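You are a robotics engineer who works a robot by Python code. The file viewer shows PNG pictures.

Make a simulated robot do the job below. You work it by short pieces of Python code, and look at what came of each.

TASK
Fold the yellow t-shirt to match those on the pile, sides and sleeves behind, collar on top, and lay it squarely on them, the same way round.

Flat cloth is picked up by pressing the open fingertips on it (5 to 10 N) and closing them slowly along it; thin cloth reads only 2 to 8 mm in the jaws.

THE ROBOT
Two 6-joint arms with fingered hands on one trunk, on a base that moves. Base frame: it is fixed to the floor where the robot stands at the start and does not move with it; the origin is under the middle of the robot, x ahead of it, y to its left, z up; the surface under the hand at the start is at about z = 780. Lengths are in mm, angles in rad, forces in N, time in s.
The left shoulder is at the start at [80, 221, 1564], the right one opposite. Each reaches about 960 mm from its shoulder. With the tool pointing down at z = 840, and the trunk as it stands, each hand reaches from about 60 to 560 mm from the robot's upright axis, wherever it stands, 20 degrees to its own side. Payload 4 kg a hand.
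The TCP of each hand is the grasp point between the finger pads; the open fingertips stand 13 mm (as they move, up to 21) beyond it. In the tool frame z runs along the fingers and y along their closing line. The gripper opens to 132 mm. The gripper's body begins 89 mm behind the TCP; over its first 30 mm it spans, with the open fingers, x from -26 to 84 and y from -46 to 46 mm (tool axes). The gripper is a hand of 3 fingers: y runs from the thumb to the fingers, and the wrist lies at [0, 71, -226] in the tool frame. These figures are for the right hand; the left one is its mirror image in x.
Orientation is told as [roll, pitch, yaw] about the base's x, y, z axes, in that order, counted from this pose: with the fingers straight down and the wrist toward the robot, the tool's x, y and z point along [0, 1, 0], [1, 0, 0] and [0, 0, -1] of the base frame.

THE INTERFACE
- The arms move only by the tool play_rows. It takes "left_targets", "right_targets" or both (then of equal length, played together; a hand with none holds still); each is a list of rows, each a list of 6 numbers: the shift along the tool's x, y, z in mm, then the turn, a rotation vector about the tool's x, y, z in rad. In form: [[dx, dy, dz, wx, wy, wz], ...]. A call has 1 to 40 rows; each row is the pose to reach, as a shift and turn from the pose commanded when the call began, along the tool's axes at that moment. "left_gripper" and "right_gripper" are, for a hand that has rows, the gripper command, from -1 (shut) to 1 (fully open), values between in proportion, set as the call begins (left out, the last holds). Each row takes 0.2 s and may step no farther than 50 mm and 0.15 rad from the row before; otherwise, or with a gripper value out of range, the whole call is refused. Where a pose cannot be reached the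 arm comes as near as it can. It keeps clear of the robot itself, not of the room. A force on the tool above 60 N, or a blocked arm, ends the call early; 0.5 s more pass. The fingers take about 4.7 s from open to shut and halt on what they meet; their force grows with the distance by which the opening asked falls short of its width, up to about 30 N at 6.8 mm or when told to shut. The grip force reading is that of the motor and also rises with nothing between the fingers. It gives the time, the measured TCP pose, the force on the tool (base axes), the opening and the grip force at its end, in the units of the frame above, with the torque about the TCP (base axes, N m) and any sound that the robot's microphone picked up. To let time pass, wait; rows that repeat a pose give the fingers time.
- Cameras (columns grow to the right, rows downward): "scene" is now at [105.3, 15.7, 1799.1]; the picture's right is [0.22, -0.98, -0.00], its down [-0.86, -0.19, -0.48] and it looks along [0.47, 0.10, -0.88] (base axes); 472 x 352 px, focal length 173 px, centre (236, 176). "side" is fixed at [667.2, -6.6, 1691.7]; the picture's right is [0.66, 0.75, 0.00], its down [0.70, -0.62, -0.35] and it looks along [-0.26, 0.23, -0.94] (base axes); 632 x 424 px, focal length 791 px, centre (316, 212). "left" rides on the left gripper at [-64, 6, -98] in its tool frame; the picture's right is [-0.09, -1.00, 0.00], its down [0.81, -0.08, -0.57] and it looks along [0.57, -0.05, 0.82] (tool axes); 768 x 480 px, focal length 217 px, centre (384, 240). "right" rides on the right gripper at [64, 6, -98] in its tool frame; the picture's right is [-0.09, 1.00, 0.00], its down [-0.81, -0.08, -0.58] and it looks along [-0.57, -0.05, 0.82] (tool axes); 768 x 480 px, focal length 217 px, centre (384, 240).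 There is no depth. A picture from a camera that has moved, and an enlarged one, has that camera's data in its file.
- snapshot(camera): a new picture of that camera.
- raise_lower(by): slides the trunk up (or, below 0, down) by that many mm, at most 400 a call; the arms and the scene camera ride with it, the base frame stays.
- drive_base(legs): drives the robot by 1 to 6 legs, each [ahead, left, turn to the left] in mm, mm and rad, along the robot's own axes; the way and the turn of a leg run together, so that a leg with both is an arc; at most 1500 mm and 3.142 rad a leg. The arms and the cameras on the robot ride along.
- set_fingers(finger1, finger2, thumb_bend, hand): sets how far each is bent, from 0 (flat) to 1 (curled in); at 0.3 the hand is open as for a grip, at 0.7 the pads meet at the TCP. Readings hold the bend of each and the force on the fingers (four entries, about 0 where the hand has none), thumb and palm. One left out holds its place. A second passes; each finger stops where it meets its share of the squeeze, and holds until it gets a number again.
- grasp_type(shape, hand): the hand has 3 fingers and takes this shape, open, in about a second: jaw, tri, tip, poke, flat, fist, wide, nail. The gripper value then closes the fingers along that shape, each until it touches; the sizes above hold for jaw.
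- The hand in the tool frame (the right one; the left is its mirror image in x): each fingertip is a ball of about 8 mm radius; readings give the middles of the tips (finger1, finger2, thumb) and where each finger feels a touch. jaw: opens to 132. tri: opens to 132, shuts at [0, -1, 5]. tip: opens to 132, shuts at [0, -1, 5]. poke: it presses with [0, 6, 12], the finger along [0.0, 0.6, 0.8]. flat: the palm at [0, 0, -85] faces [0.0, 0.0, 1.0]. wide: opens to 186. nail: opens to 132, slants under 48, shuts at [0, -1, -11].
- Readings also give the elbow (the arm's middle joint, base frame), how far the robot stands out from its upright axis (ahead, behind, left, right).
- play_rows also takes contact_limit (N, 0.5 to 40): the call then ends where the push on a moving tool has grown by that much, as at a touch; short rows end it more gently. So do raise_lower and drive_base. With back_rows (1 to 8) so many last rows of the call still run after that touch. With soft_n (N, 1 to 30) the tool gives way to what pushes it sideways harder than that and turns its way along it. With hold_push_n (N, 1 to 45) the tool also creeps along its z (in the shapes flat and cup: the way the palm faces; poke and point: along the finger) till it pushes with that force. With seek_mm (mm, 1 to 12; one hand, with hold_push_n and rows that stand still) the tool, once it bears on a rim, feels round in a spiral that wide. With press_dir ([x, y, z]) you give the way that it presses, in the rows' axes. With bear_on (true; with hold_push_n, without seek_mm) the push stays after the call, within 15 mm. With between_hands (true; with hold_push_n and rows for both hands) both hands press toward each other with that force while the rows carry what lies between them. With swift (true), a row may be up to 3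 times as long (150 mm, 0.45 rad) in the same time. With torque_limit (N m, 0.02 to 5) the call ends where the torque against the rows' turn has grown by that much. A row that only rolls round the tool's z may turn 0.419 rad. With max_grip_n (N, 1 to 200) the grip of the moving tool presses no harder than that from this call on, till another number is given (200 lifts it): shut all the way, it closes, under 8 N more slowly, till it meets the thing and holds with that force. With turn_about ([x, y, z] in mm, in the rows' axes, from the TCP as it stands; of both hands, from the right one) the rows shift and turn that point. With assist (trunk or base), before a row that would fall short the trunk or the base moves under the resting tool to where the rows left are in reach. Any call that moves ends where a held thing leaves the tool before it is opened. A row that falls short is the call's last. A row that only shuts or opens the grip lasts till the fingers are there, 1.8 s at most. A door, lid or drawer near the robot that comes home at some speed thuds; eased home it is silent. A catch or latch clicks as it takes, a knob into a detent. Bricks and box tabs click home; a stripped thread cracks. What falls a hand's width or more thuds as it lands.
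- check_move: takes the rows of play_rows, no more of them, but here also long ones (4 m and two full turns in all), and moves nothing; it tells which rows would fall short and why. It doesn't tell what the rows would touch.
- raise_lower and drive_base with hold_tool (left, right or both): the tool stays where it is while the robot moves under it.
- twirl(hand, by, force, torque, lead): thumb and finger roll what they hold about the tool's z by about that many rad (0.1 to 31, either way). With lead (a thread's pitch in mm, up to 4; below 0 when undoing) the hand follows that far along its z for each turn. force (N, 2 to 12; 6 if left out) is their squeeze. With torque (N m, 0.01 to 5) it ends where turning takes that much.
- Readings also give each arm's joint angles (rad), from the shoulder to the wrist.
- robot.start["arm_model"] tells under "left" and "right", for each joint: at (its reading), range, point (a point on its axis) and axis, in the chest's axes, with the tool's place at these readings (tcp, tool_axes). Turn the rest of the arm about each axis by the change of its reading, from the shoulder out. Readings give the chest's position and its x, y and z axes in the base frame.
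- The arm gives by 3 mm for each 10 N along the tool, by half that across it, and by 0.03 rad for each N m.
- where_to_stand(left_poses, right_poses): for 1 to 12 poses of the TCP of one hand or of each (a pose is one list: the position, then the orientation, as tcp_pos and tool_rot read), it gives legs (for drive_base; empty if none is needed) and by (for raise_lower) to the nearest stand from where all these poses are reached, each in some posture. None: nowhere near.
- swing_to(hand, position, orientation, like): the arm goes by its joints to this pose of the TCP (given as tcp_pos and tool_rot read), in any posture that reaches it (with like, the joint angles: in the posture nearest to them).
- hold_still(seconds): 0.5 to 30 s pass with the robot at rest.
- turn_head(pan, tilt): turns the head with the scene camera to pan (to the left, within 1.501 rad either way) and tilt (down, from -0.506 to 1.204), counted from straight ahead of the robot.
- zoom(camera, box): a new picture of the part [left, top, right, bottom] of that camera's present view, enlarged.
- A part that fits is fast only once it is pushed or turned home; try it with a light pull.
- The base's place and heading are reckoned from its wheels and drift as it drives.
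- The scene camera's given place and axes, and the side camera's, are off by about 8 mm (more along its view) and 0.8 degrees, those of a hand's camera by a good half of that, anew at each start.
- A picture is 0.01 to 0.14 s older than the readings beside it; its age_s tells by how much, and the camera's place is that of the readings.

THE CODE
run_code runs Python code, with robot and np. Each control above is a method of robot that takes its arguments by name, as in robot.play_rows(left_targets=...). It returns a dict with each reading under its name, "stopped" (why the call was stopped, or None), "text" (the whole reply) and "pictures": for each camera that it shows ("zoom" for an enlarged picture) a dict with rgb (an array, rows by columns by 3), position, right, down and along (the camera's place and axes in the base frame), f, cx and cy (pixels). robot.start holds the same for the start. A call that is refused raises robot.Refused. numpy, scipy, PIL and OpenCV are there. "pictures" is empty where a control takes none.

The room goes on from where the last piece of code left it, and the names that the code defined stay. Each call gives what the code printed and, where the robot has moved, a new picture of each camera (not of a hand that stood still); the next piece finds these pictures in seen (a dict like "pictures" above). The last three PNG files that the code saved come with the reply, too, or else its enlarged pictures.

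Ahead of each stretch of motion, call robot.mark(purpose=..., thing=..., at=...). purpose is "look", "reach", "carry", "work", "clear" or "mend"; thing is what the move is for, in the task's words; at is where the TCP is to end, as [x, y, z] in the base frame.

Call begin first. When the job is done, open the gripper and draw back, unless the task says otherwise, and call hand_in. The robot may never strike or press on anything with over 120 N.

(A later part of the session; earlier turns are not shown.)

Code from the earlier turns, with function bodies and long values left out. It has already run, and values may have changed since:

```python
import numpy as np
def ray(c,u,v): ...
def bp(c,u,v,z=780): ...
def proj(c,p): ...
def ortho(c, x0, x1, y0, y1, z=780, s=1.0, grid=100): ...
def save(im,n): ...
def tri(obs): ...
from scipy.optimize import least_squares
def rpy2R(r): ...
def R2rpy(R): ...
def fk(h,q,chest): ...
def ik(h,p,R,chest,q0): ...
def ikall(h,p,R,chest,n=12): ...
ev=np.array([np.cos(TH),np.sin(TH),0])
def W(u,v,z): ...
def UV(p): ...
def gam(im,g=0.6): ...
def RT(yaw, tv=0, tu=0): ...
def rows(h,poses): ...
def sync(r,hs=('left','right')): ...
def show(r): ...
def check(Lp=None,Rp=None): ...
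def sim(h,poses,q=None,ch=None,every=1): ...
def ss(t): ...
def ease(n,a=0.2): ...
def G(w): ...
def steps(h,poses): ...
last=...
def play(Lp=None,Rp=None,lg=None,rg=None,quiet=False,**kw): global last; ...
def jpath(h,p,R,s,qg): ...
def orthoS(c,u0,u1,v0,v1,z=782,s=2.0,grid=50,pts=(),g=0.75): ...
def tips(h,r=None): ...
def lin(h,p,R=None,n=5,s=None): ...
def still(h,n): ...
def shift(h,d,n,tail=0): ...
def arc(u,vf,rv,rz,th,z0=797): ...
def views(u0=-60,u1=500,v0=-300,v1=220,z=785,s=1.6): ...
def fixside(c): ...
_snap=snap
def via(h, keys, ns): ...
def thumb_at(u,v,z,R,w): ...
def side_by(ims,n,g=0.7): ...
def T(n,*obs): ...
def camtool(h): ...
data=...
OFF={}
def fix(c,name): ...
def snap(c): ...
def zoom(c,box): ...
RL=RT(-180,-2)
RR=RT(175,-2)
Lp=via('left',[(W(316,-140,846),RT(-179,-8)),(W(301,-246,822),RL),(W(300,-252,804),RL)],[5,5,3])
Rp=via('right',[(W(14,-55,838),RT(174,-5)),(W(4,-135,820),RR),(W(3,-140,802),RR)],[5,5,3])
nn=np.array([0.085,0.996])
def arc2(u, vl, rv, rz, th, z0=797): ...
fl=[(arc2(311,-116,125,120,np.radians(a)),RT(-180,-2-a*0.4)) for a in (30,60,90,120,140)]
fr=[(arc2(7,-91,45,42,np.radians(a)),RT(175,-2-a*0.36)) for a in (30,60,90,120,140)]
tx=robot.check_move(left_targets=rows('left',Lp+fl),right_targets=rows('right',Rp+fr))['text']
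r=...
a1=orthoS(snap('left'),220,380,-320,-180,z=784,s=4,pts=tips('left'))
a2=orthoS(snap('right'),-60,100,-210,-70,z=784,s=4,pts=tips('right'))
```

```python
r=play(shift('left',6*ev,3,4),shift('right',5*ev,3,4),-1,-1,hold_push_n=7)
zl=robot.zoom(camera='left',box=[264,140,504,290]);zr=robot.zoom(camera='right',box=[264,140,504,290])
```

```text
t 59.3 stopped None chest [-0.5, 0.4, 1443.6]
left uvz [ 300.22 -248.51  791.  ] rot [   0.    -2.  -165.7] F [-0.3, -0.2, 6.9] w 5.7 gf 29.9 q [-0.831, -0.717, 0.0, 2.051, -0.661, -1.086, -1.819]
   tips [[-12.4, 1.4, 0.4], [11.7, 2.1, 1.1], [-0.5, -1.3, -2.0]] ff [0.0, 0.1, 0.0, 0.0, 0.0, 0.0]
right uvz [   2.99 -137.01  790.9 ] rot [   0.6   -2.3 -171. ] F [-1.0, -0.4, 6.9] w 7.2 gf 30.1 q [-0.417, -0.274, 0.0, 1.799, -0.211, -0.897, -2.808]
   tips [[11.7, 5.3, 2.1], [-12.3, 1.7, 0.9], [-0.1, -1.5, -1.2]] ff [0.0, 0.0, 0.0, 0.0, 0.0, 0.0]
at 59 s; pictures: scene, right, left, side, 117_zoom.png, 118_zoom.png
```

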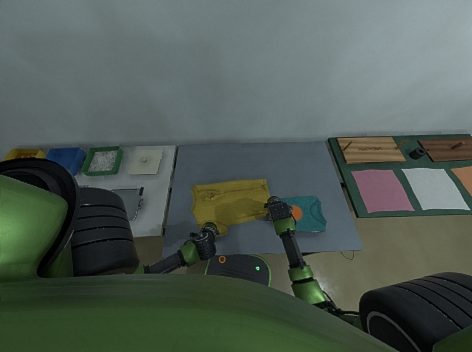

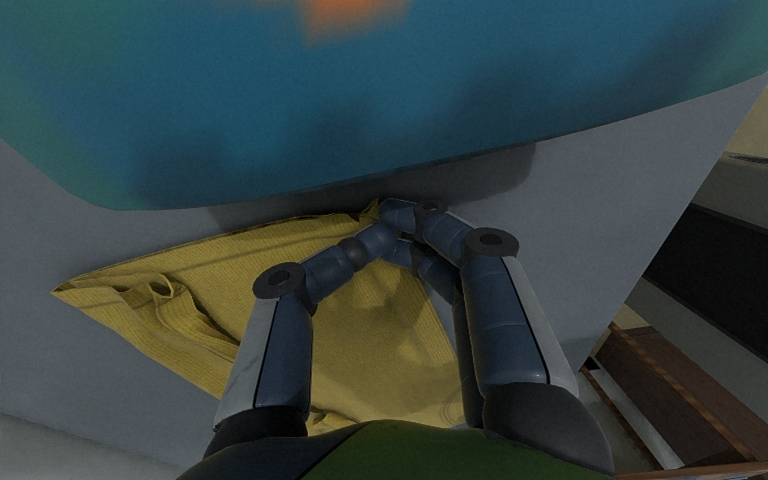

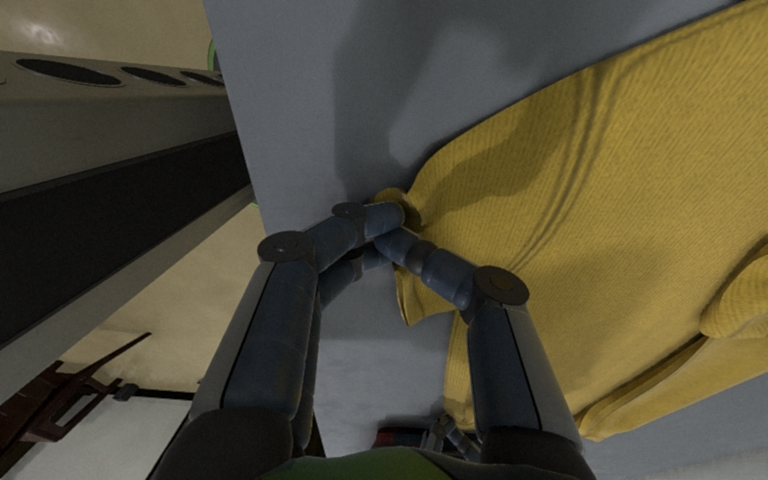

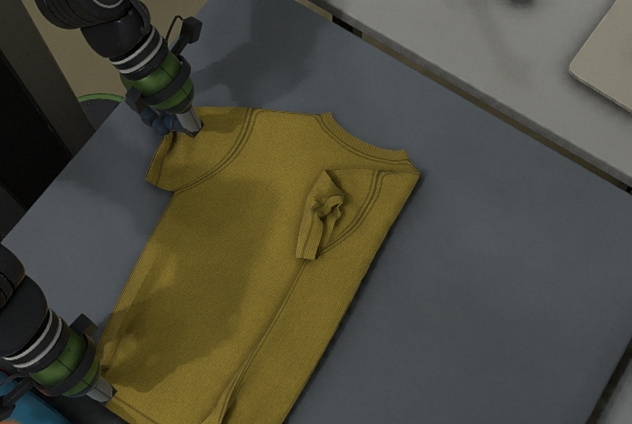

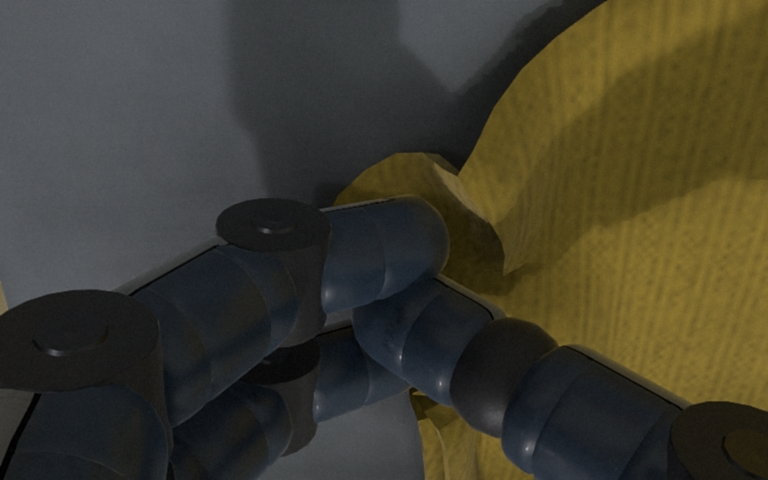

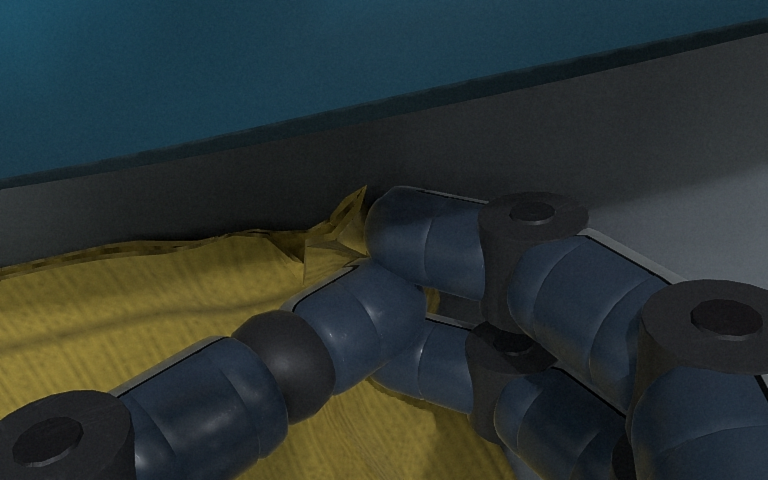

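```python
robot.mark(purpose='work',thing='yellow t-shirt: fold the near side and sleeve in',at=[float(x) for x in arc2(311,-118,131,125,np.radians(138))])
def nearL(a): return (arc2(311,-118,131,124,np.radians(a),794),RT(-180+a*0.025,-2-a*0.42))
def nearR(a): return (arc2(7,-93,45,43,np.radians(a),794),RT(175-a*0.022,-2-a*0.37))
A=80*ease(9,0.25)
Lp=[nearL(a) for a in A];Rp=[nearR(a) for a in A]
print(steps('left',Lp),steps('right',Rp))
r=play(Lp,Rp)
```

```text
(np.float64(26.652516344500636), 0.0866755991064555) (np.float64(9.171235278377884), 0.07635680309200864)
t 62.0 stopped None chest [2.3, 0.4, 1443.4]
left uvz [ 308.74 -139.07  913.6 ] rot [  -1.6  -35.8 -163.4] F [-0.6, 0.3, 0.3] w 2.7 gf 29.7 q [-0.038, -0.18, 0.0, 2.068, -0.047, -1.824, -2.843]
   tips [[-12.4, 1.4, 0.4], [11.4, 1.6, 2.4], [0.2, -0.3, -1.6]] ff [0.0, 0.0, 0.1, 0.0, 0.1, 0.0]
right uvz [   6.52 -100.02  834.  ] rot [   3.7  -31.4 -173.2] F [-0.1, -1.0, 1.4] w 3.0 gf 30.3 q [-0.363, 0.126, 0.0, 1.518, -0.086, -1.51, -2.934]
   tips [[12.0, 2.0, 2.3], [-11.5, 1.6, 1.0], [-0.1, 0.6, -2.3]] ff [0.0, 0.0, 0.0, 0.0, 0.1, 0.0]
at 62 s; pictures: scene, right, left, side
```

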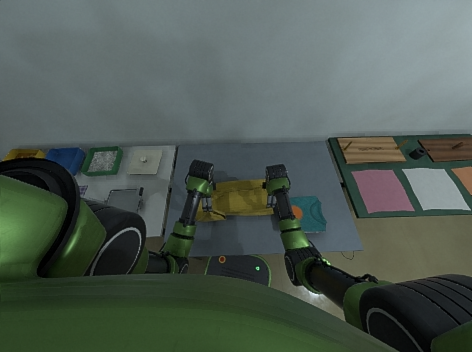

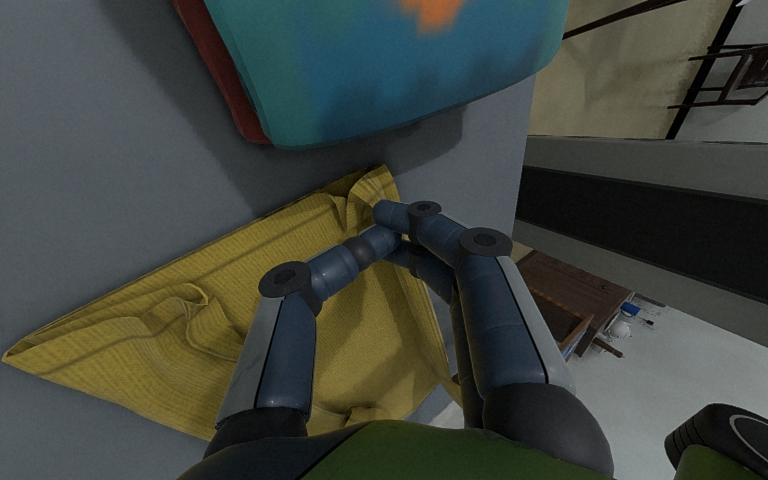

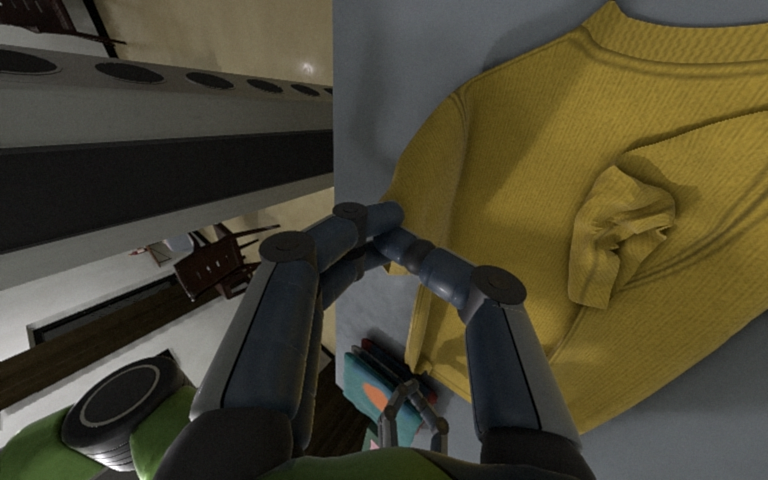

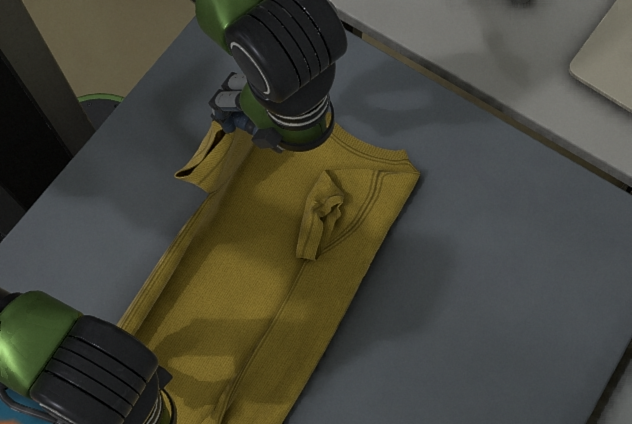

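```python
A=80+62*ease(7,0.25)
Lp=[nearL(a) for a in A];Rp=[nearR(a) for a in A]
tx=robot.check_move(left_targets=rows('left',Lp),right_targets=rows('right',Rp))['text'];print(tx)
if 'every row is in reach' in tx:
    r=play(Lp,Rp)
    views(v0=-220,v1=160,z=786)
```

```text
every row is in reach
left fingertips at the last pose, as now bent (base frame): [[430.0, 246.0, 868.0], [435.0, 223.0, 867.0], [436.0, 235.0, 868.0]]
right fingertips at the last pose, as now bent (base frame): [[464.0, -88.0, 819.0], [461.0, -64.0, 817.0], [469.0, -76.0, 813.0]]
t 63.6 stopped stopped in row 1 (right hand): the held thing left the tool; the commanded pose is now the measured one chest [3.0, 0.5, 1443.4]
left uvz [ 309.5  -132.28  914.  ] rot [  -1.7  -36.8 -163.3] F [-0.5, 0.5, 0.2] w 2.7 gf 30.5 q [-0.026, -0.154, 0.0, 2.042, -0.042, -1.84, -2.854]
   tips [[-12.4, 1.4, 0.4], [11.4, 1.6, 2.4], [0.2, -0.3, -1.6]] ff [0.0, 0.0, 0.0, 0.1, 0.0, 0.0]
right uvz [  6.23 -97.62 833.8 ] rot [   4.4  -32.4 -173.6] F [0.5, -1.2, 1.9] w 0.0 gf 2.4 q [-0.365, 0.143, 0.0, 1.494, -0.091, -1.52, -2.934]
   tips [[12.2, 3.0, 4.9], [-11.1, 4.1, 4.9], [-0.5, -4.4, 2.8]] ff [0.1, 0.0, 0.0, 0.0, 0.1, 0.0]
at 66 s; pictures: scene, left, side, o1.png, o2.png, o3.png
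```

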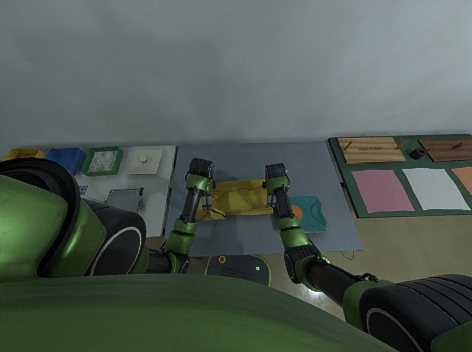

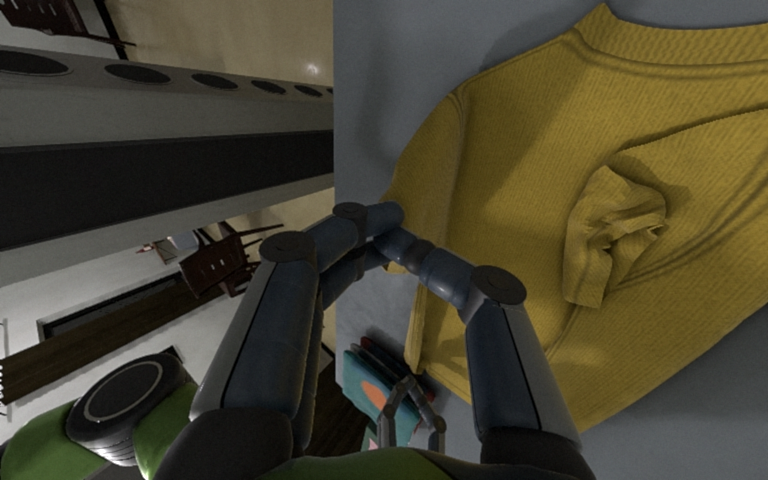

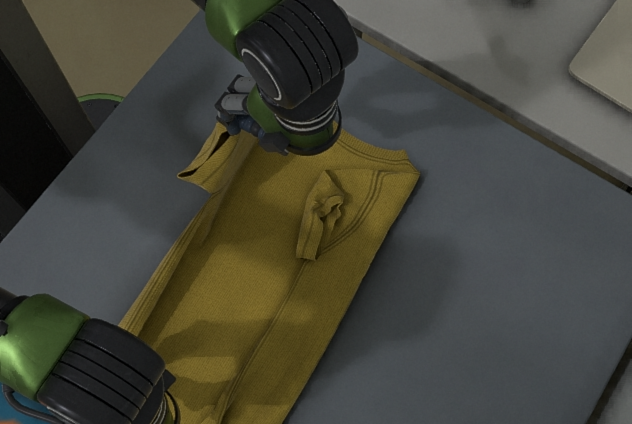

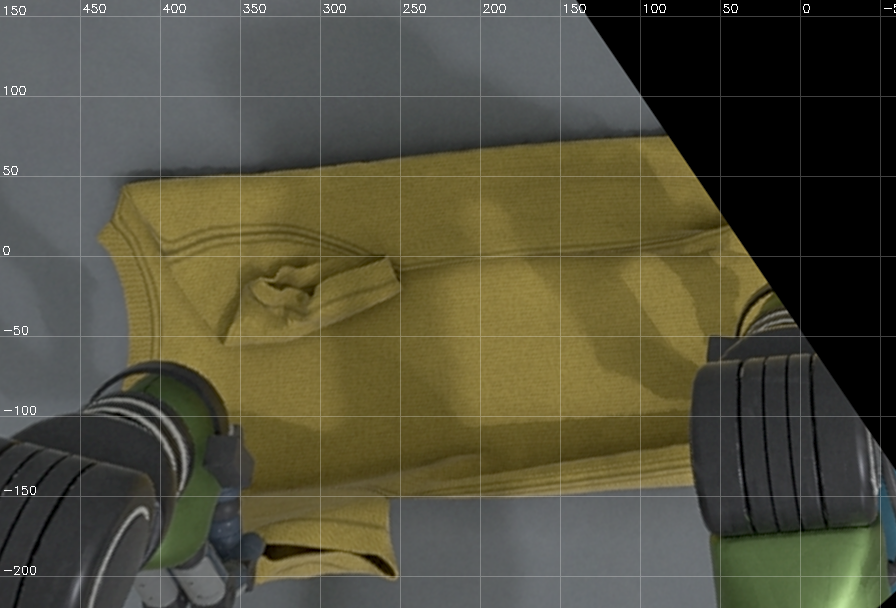

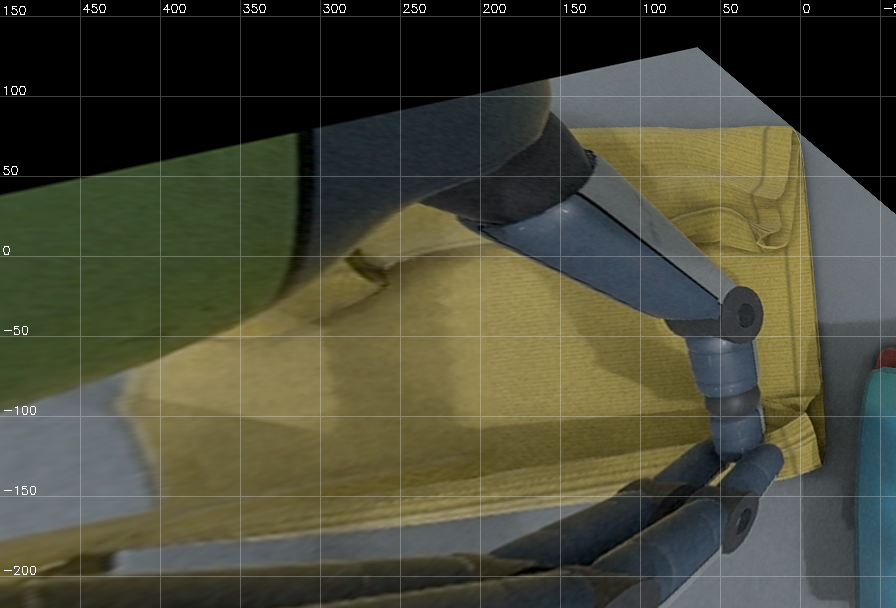

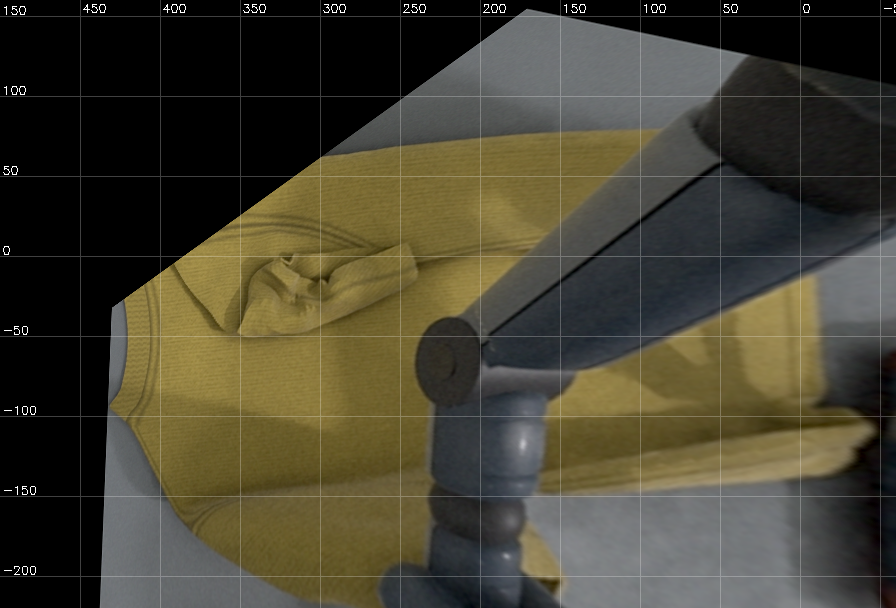

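```python
zc=zoom('right',[290,140,482,260]);zd=zoom('left',[350,330,478,410])
side_by([zc['rgb']],'o1.png');side_by([zd['rgb']],'o2.png')
print(tips('right'))
r=robot.hold_still(seconds=0.5) if False else None
```

```text
[[  -5.57 -103.93  832.08]
 [  17.71 -102.64  831.15]
 [   6.21  -95.4   829.05]]
at 68 s; pictures: o1.png, o2.png
```

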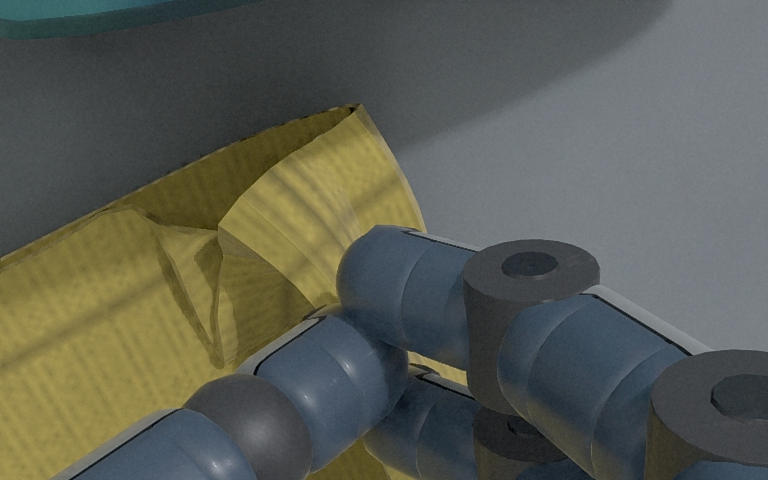

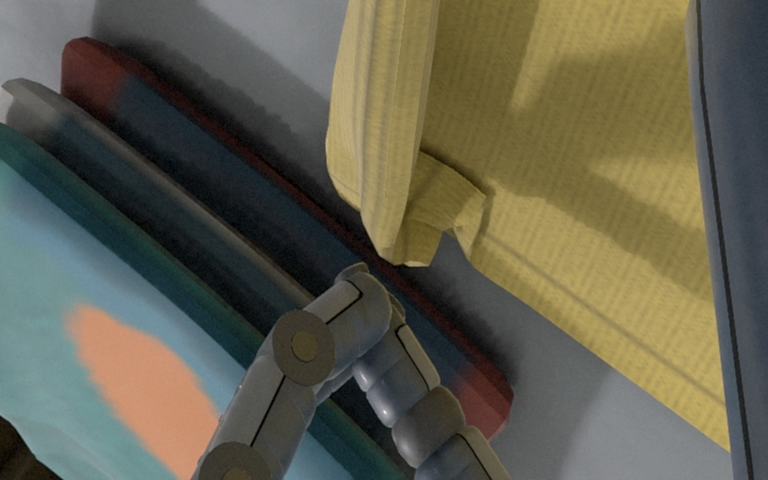

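```python
T('fold',(zc,360,105),(zd,330,160));T('top',(zc,220,228),(zd,432,266));T('kink',(zc,222,365),(zd,487,197))
robot.mark(purpose='mend',thing='yellow t-shirt: take the near hem corner again',at=[float(x) for x in W(28,-116,808)])
RR=RT(175,-6)
Rp=via('right',[(W(27,-115,838),RT(175,-10)),(W(28,-116,808),RR)],[5,4])
print(steps('right',Rp))
r=play(None,Rp,None,G(26))
zc=zoom('right',[290,140,482,260]);zd=zoom('left',[350,320,478,400])
side_by([zc['rgb'],zd['rgb']],'o1.png')
```

```text
fold [ -14.24 -131.68  787.4 ] [1.2, 1.2]
top [ -7.53 -94.19 797.9 ] [0.3, 0.3]
kink [ 21.39 -89.45 787.7 ] [0.1, 0.1]
(np.float64(10.32213904106524), 0.11082911448141028)
t 70.6 stopped None chest [1.8, 0.3, 1443.4]
left uvz [ 309.52 -132.79  914.1 ] rot [  -1.7  -36.8 -163.3] F [-0.8, 0.1, 0.0] w 2.7 gf 30.1 q [-0.028, -0.154, 0.0, 2.04, -0.042, -1.84, -2.854]
   tips [[-12.4, 1.4, 0.4], [11.4, 1.6, 2.4], [0.2, -0.3, -1.6]] ff [0.0, 0.0, 0.0, 0.0, 0.0, 0.0]
right uvz [  27.62 -116.55  808.6 ] rot [   0.6   -5.9 -170.9] F [-0.1, -0.3, 0.8] w 26.2 gf 0.0 q [-0.475, -0.182, 0.0, 1.784, -0.211, -1.042, -2.777]
   tips [[11.9, 21.0, 5.7], [-12.4, 20.6, 4.7], [-0.3, -21.9, 4.1]] ff [0.1, 0.0, 0.1, 0.0, 0.0, 0.0]
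at 71 s; pictures: scene, right, side, o1.png
```

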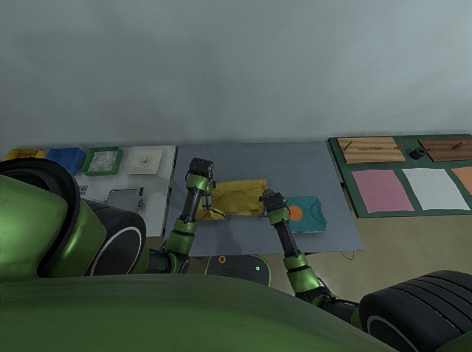

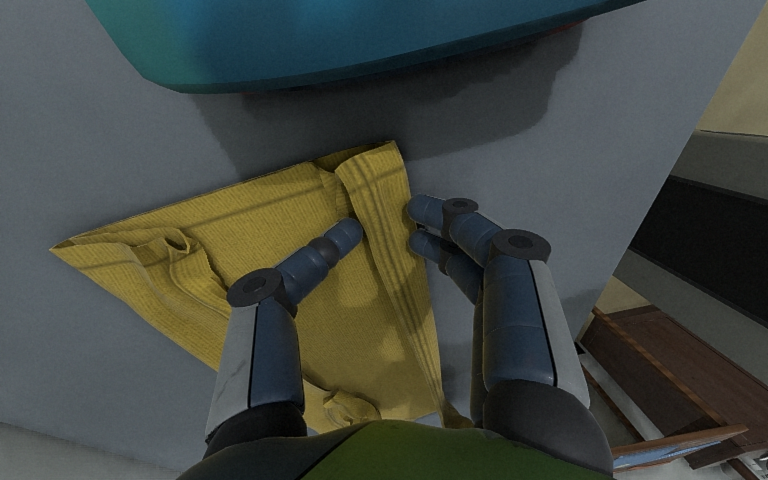

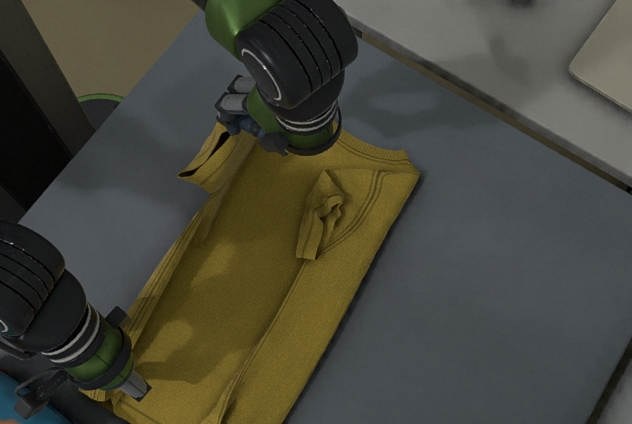

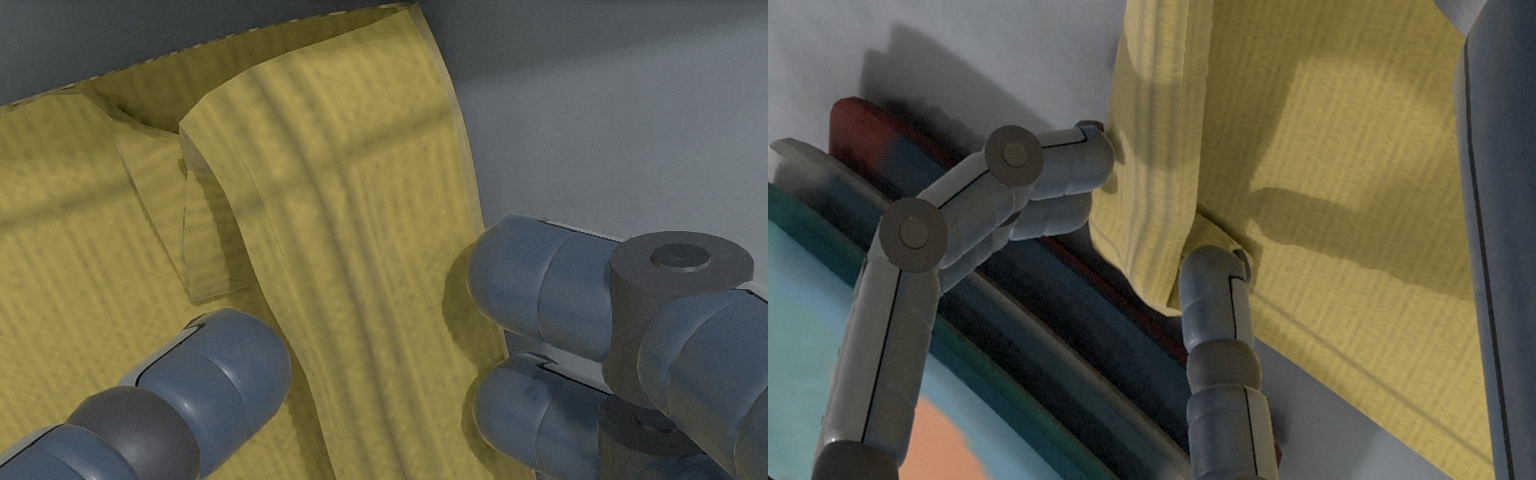

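```python
r=play(None,lin('right',W(26,-116,799.5),RT(175,-2),2),quiet=True)
r=play(None,shift('right',6*ev,5,3),None,-1)
zc=zoom('right',[290,140,482,260]);zd=zoom('left',[350,320,478,400])
side_by([zc['rgb'],zd['rgb']],'o1.png')
```

```text
t 73.5 stopped None chest [1.7, 0.3, 1443.4]
left uvz [ 309.52 -132.79  914.1 ] rot [  -1.7  -36.8 -163.3] F [-0.3, 0.5, -0.3] w 2.7 gf 29.9 q [-0.028, -0.154, 0.0, 2.04, -0.042, -1.84, -2.854]
   tips [[-12.4, 1.4, 0.4], [11.4, 1.6, 2.4], [0.2, -0.3, -1.6]] ff [0.0, 0.0, 0.0, 0.0, 0.0, 0.0]
right uvz [  26.05 -110.34  799.7 ] rot [   0.4   -2.1 -170.8] F [-0.2, 0.3, 0.1] w 0.0 gf 29.6 q [-0.476, -0.202, 0.0, 1.766, -0.246, -0.941, -2.745]
   tips [[11.6, 6.0, 6.8], [-12.1, 4.0, 6.2], [0.0, -5.9, 5.1]] ff [0.0, 0.1, 0.0, 0.0, 0.1, 0.0]
at 74 s; pictures: scene, right, side, o1.png
```

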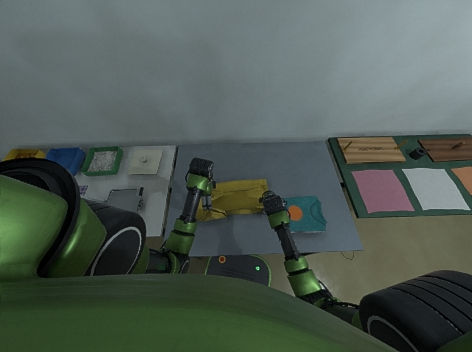

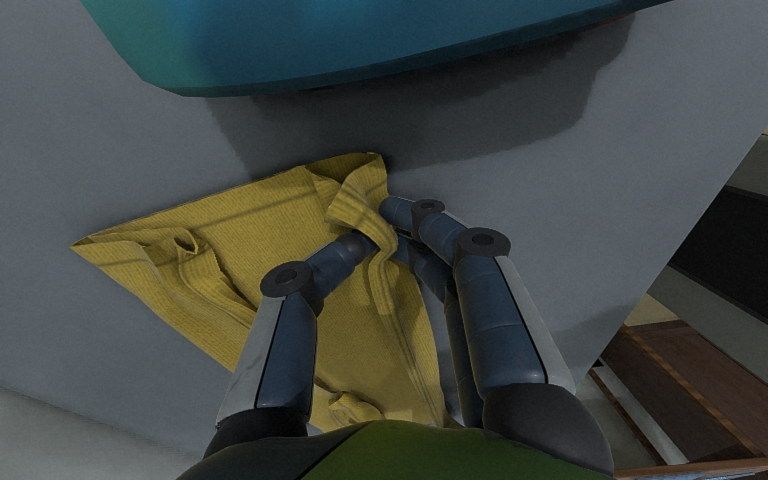

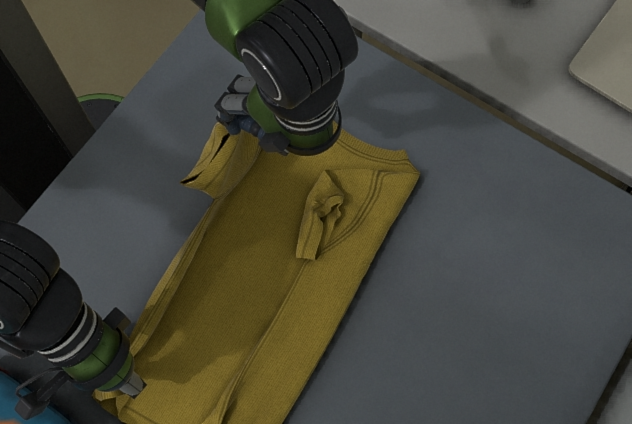

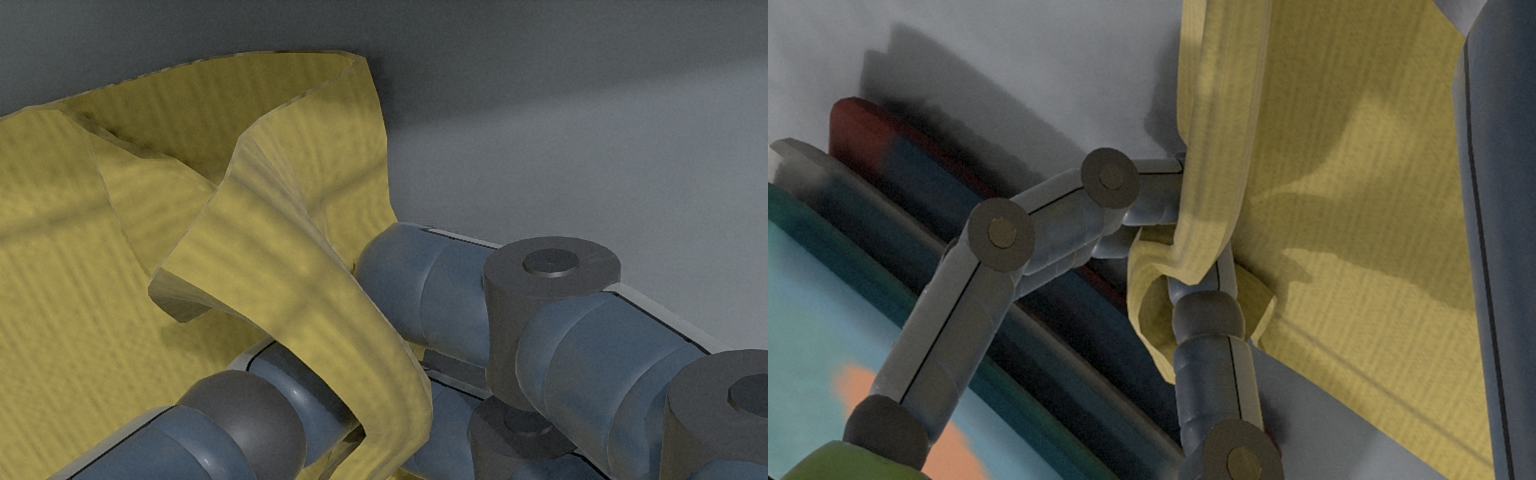

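```python
robot.mark(purpose='work',thing='yellow t-shirt: fold the near side and sleeve in',at=[float(x) for x in nearL(142)[0]])
A=83+59*ease(8,0.25)
Lp=[nearL(a) for a in A]
Rp=via('right',[(W(27,-92,817),RT(174,-26)),(W(29,-66,816),RT(172,-48))],[4,4])
print(steps('left',Lp),steps('right',Rp))
tx=robot.check_move(left_targets=rows('left',Lp),right_targets=rows('right',Rp))['text'];print(tx)
if 'every row is in reach' in tx:
    r=play(Lp,Rp)
    views(v0=-220,v1=160,z=786)
```

```text
(np.float64(22.425543943957692), 0.07220962646025915) (np.float64(8.63773815429468), 0.13784561983770027)
every row is in reach
left fingertips at the last pose, as now bent (base frame): [[428.0, 246.0, 872.0], [433.0, 223.0, 871.0], [434.0, 235.0, 871.0]]
right fingertips at the last pose, as now bent (base frame): [[448.0, -72.0, 818.0], [446.0, -48.0, 813.0], [455.0, -60.0, 808.0]]
t 77.6 stopped None chest [3.9, 0.8, 1443.4]
left uvz [320.49 -15.52 870.6 ] rot [  -6.5  -61.5 -158.6] F [-0.9, 0.6, -0.1] w 2.7 gf 29.0 q [0.098, 0.386, 0.0, 1.094, 0.016, -1.859, -2.953]
   tips [[-12.4, 1.4, 0.4], [11.4, 1.6, 2.4], [0.2, -0.3, -1.6]] ff [0.0, 0.1, 0.1, 0.1, 0.1, 0.1]
right uvz [ 29.45 -66.26 815.7 ] rot [   8.7  -47.2 -177.5] F [0.8, -1.9, 2.0] w 0.0 gf 29.8 q [-0.391, 0.449, 0.0, 0.934, -0.068, -1.532, -2.89]
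   tips [[11.4, 4.4, 5.9], [-11.8, 3.1, 5.8], [0.0, -5.8, 3.8]] ff [0.1, 0.0, 0.0, 0.0, 0.0, 0.0]
at 79 s; pictures: scene, right, left, side, o1.png, o2.png, o3.png
```

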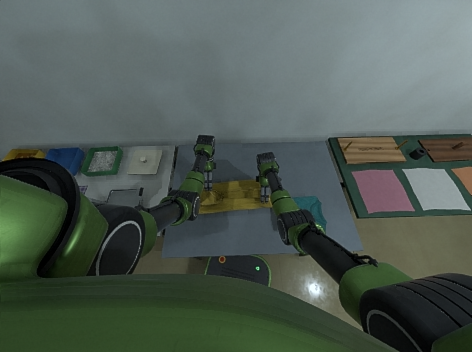

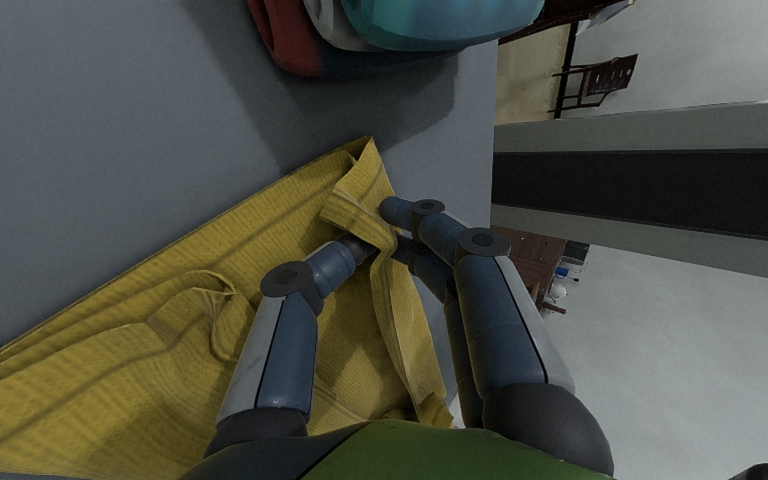

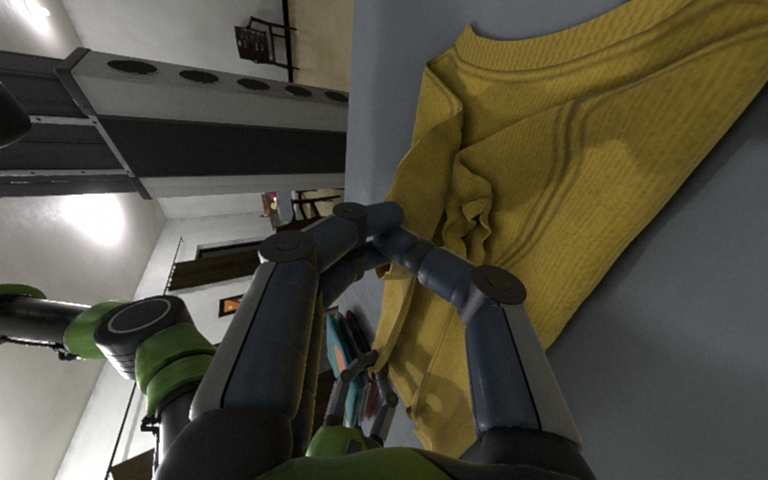

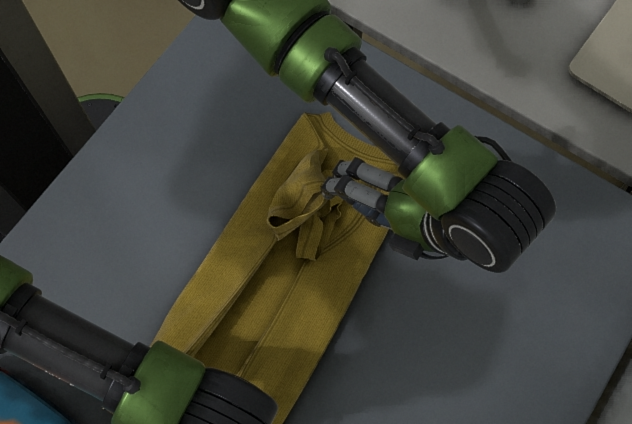

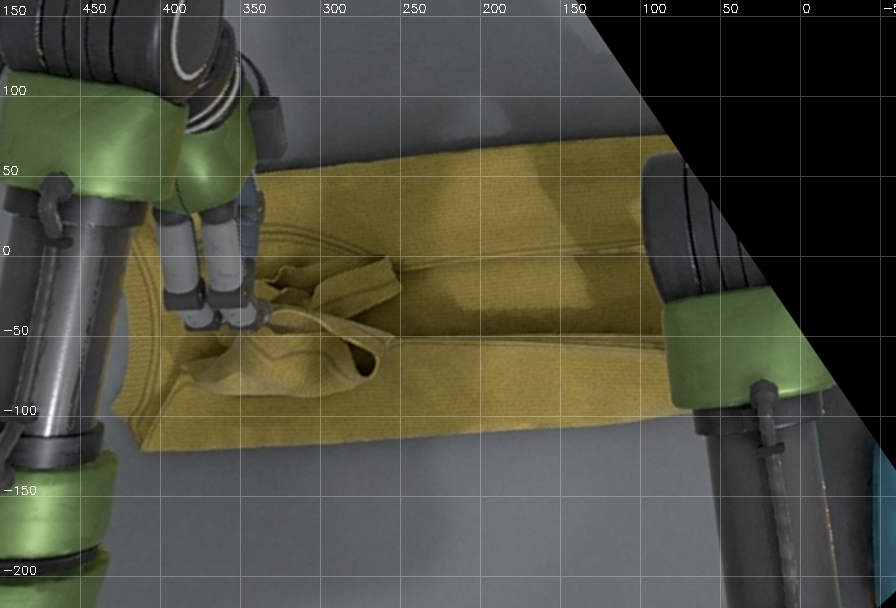

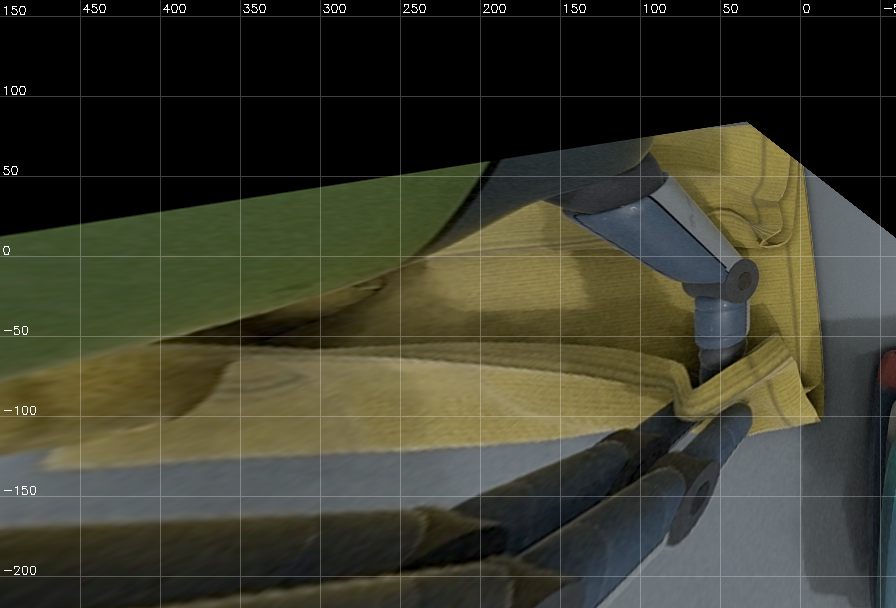

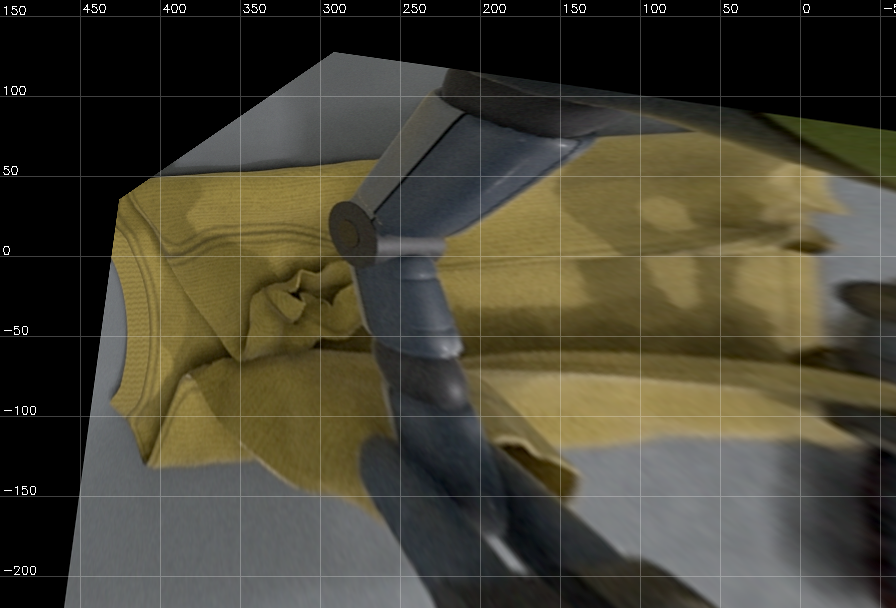

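```python
r=play(lin('left',W(322,3,846),n=3),lin('right',W(29,-65,815),n=3),quiet=True)
robot.mark(purpose='clear',thing='yellow t-shirt: near flap',at=[float(x) for x in W(322,50,880)])
Lp=still('left',3)+via('left',[(W(323,30,858),RT(-176,-58)),(W(323,48,885),RT(-174,-44))],[3,3])
Rp=still('right',3)+via('right',[(W(30,-38,830),RT(172,-46)),(W(30,-15,865),RT(170,-34))],[3,3])
tx=robot.check_move(left_targets=rows('left',Lp),right_targets=rows('right',Rp))['text'];print(tx,steps('left',Lp),steps('right',Rp))
if 'every row is in reach' in tx:
    r=play(Lp,Rp,G(22),G(22))
    views(v0=-220,v1=160,z=790)
```

```text
every row is in reach
left fingertips at the last pose, as now bent (base frame): [[487.0, 264.0, 886.0], [494.0, 241.0, 884.0], [494.0, 254.0, 887.0]]
right fingertips at the last pose, as now bent (base frame): [[498.0, -58.0, 865.0], [496.0, -34.0, 861.0], [506.0, -46.0, 859.0]] (np.float64(13.728071004440947), 0.11130973075187173) (np.float64(17.867748672751418), 0.0978557661004293)
t 85.0 stopped None chest [4.3, 1.0, 1443.4]
left uvz [323.34  46.99 885.2 ] rot [  -5.7  -43.9 -157.6] F [-0.4, 0.0, -0.2] w 22.4 gf 0.1 q [0.099, 0.377, 0.0, 1.274, -0.056, -1.731, -2.923]
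   tips [[-12.3, 19.2, 4.6], [12.2, 18.9, 5.0], [-0.1, -19.6, 4.3]] ff [0.0, 0.0, 0.0, 0.0, 0.1, 0.1]
right uvz [ 30.78 -15.69 865.3 ] rot [   6.7  -33.5 -178. ] F [0.7, -1.7, 1.3] w 22.0 gf 0.0 q [-0.398, 0.401, 0.0, 1.22, -0.126, -1.543, -2.85]
   tips [[12.4, 18.9, 5.5], [-12.4, 19.7, 5.4], [0.0, -19.4, 3.6]] ff [0.0, 0.0, 0.0, 0.0, 0.0, 0.0]
at 85 s; pictures: scene, right, left, side, o1.png, o2.png, o3.png
```

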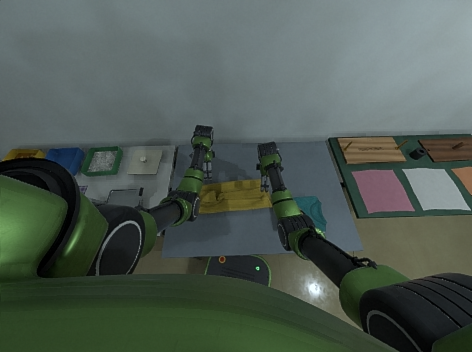

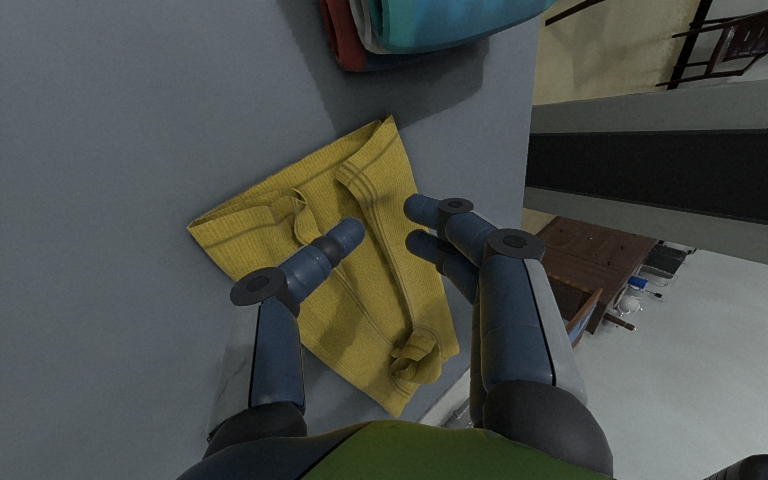

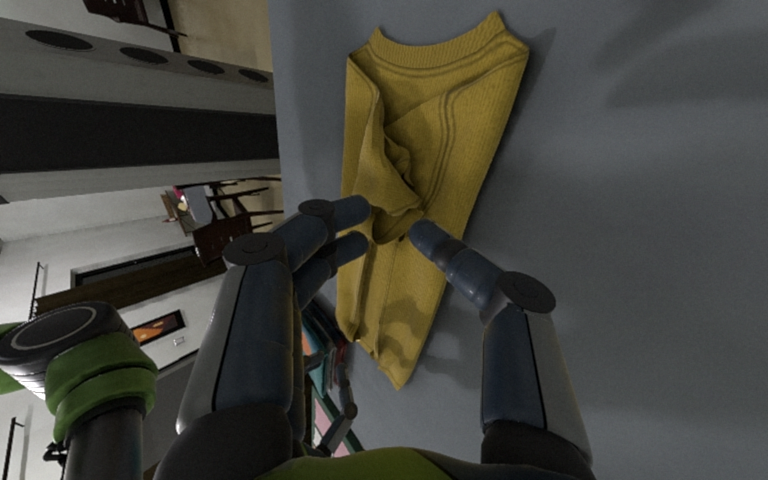

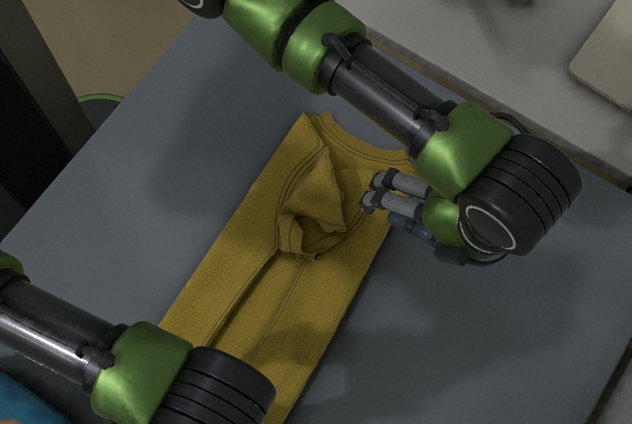

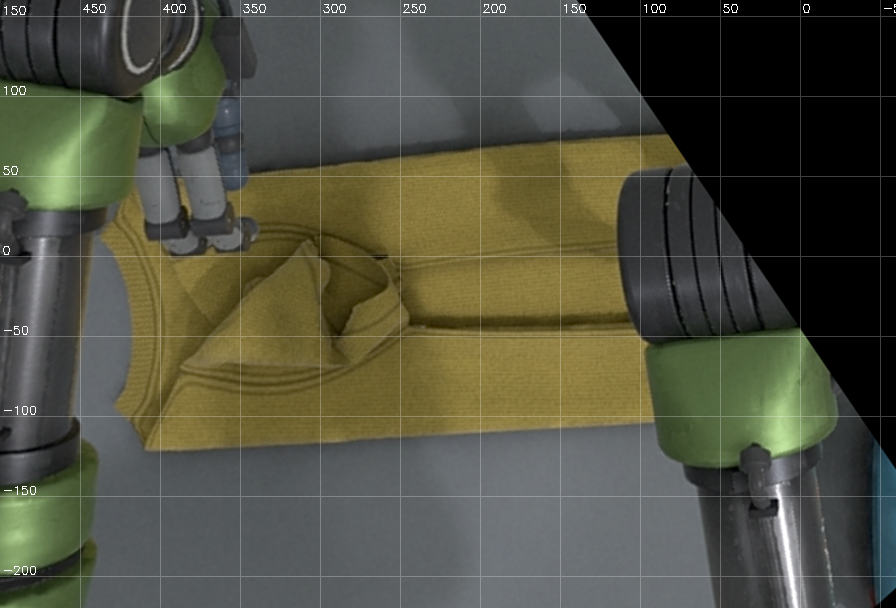

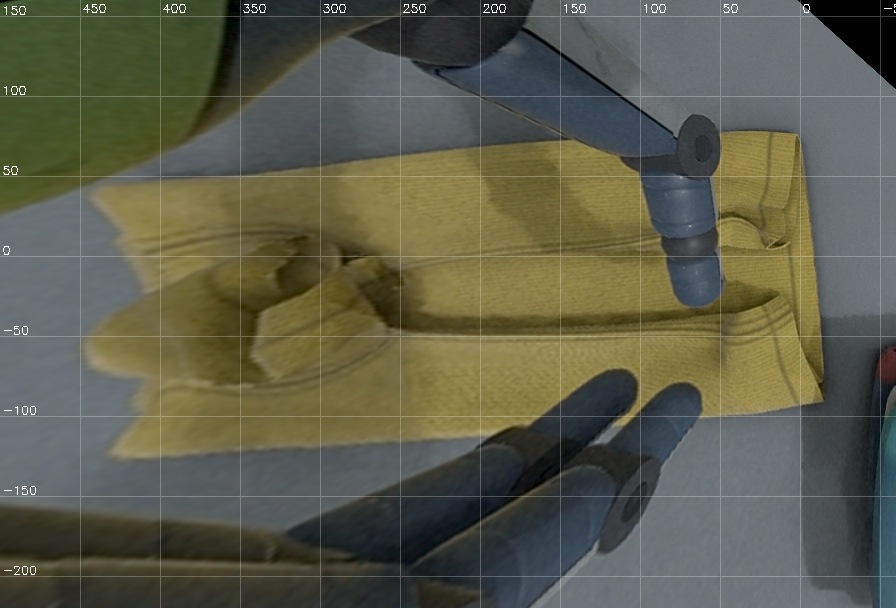

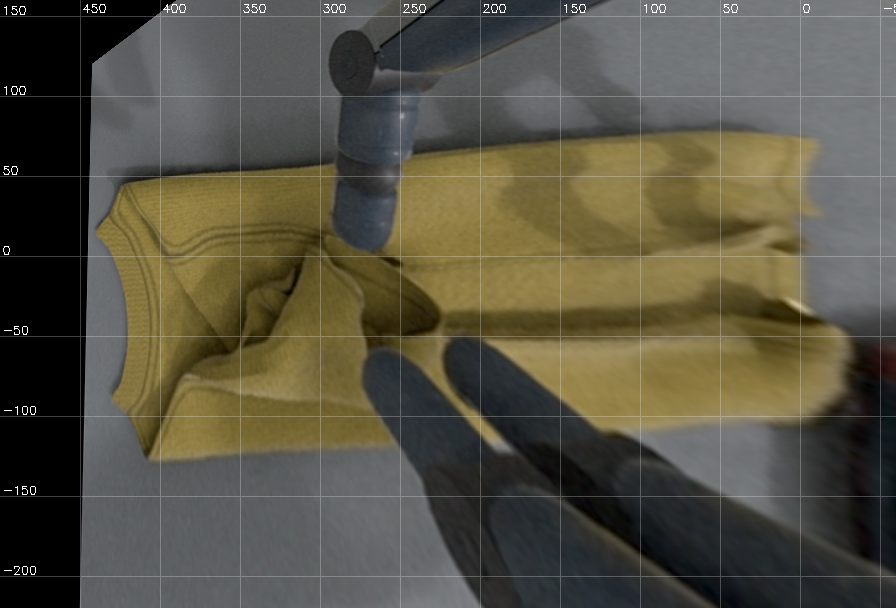

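```python
za=zoom('side',[250,130,410,280]);zb=zoom('left',[320,80,480,260]);ze=zoom('right',[360,315,488,395])
side_by([za['rgb']],'o1.png');side_by([zb['rgb']],'o2.png');side_by([ze['rgb']],'o3.png')
```

```text
at 85 s; pictures: o1.png, o2.png, o3.png
```

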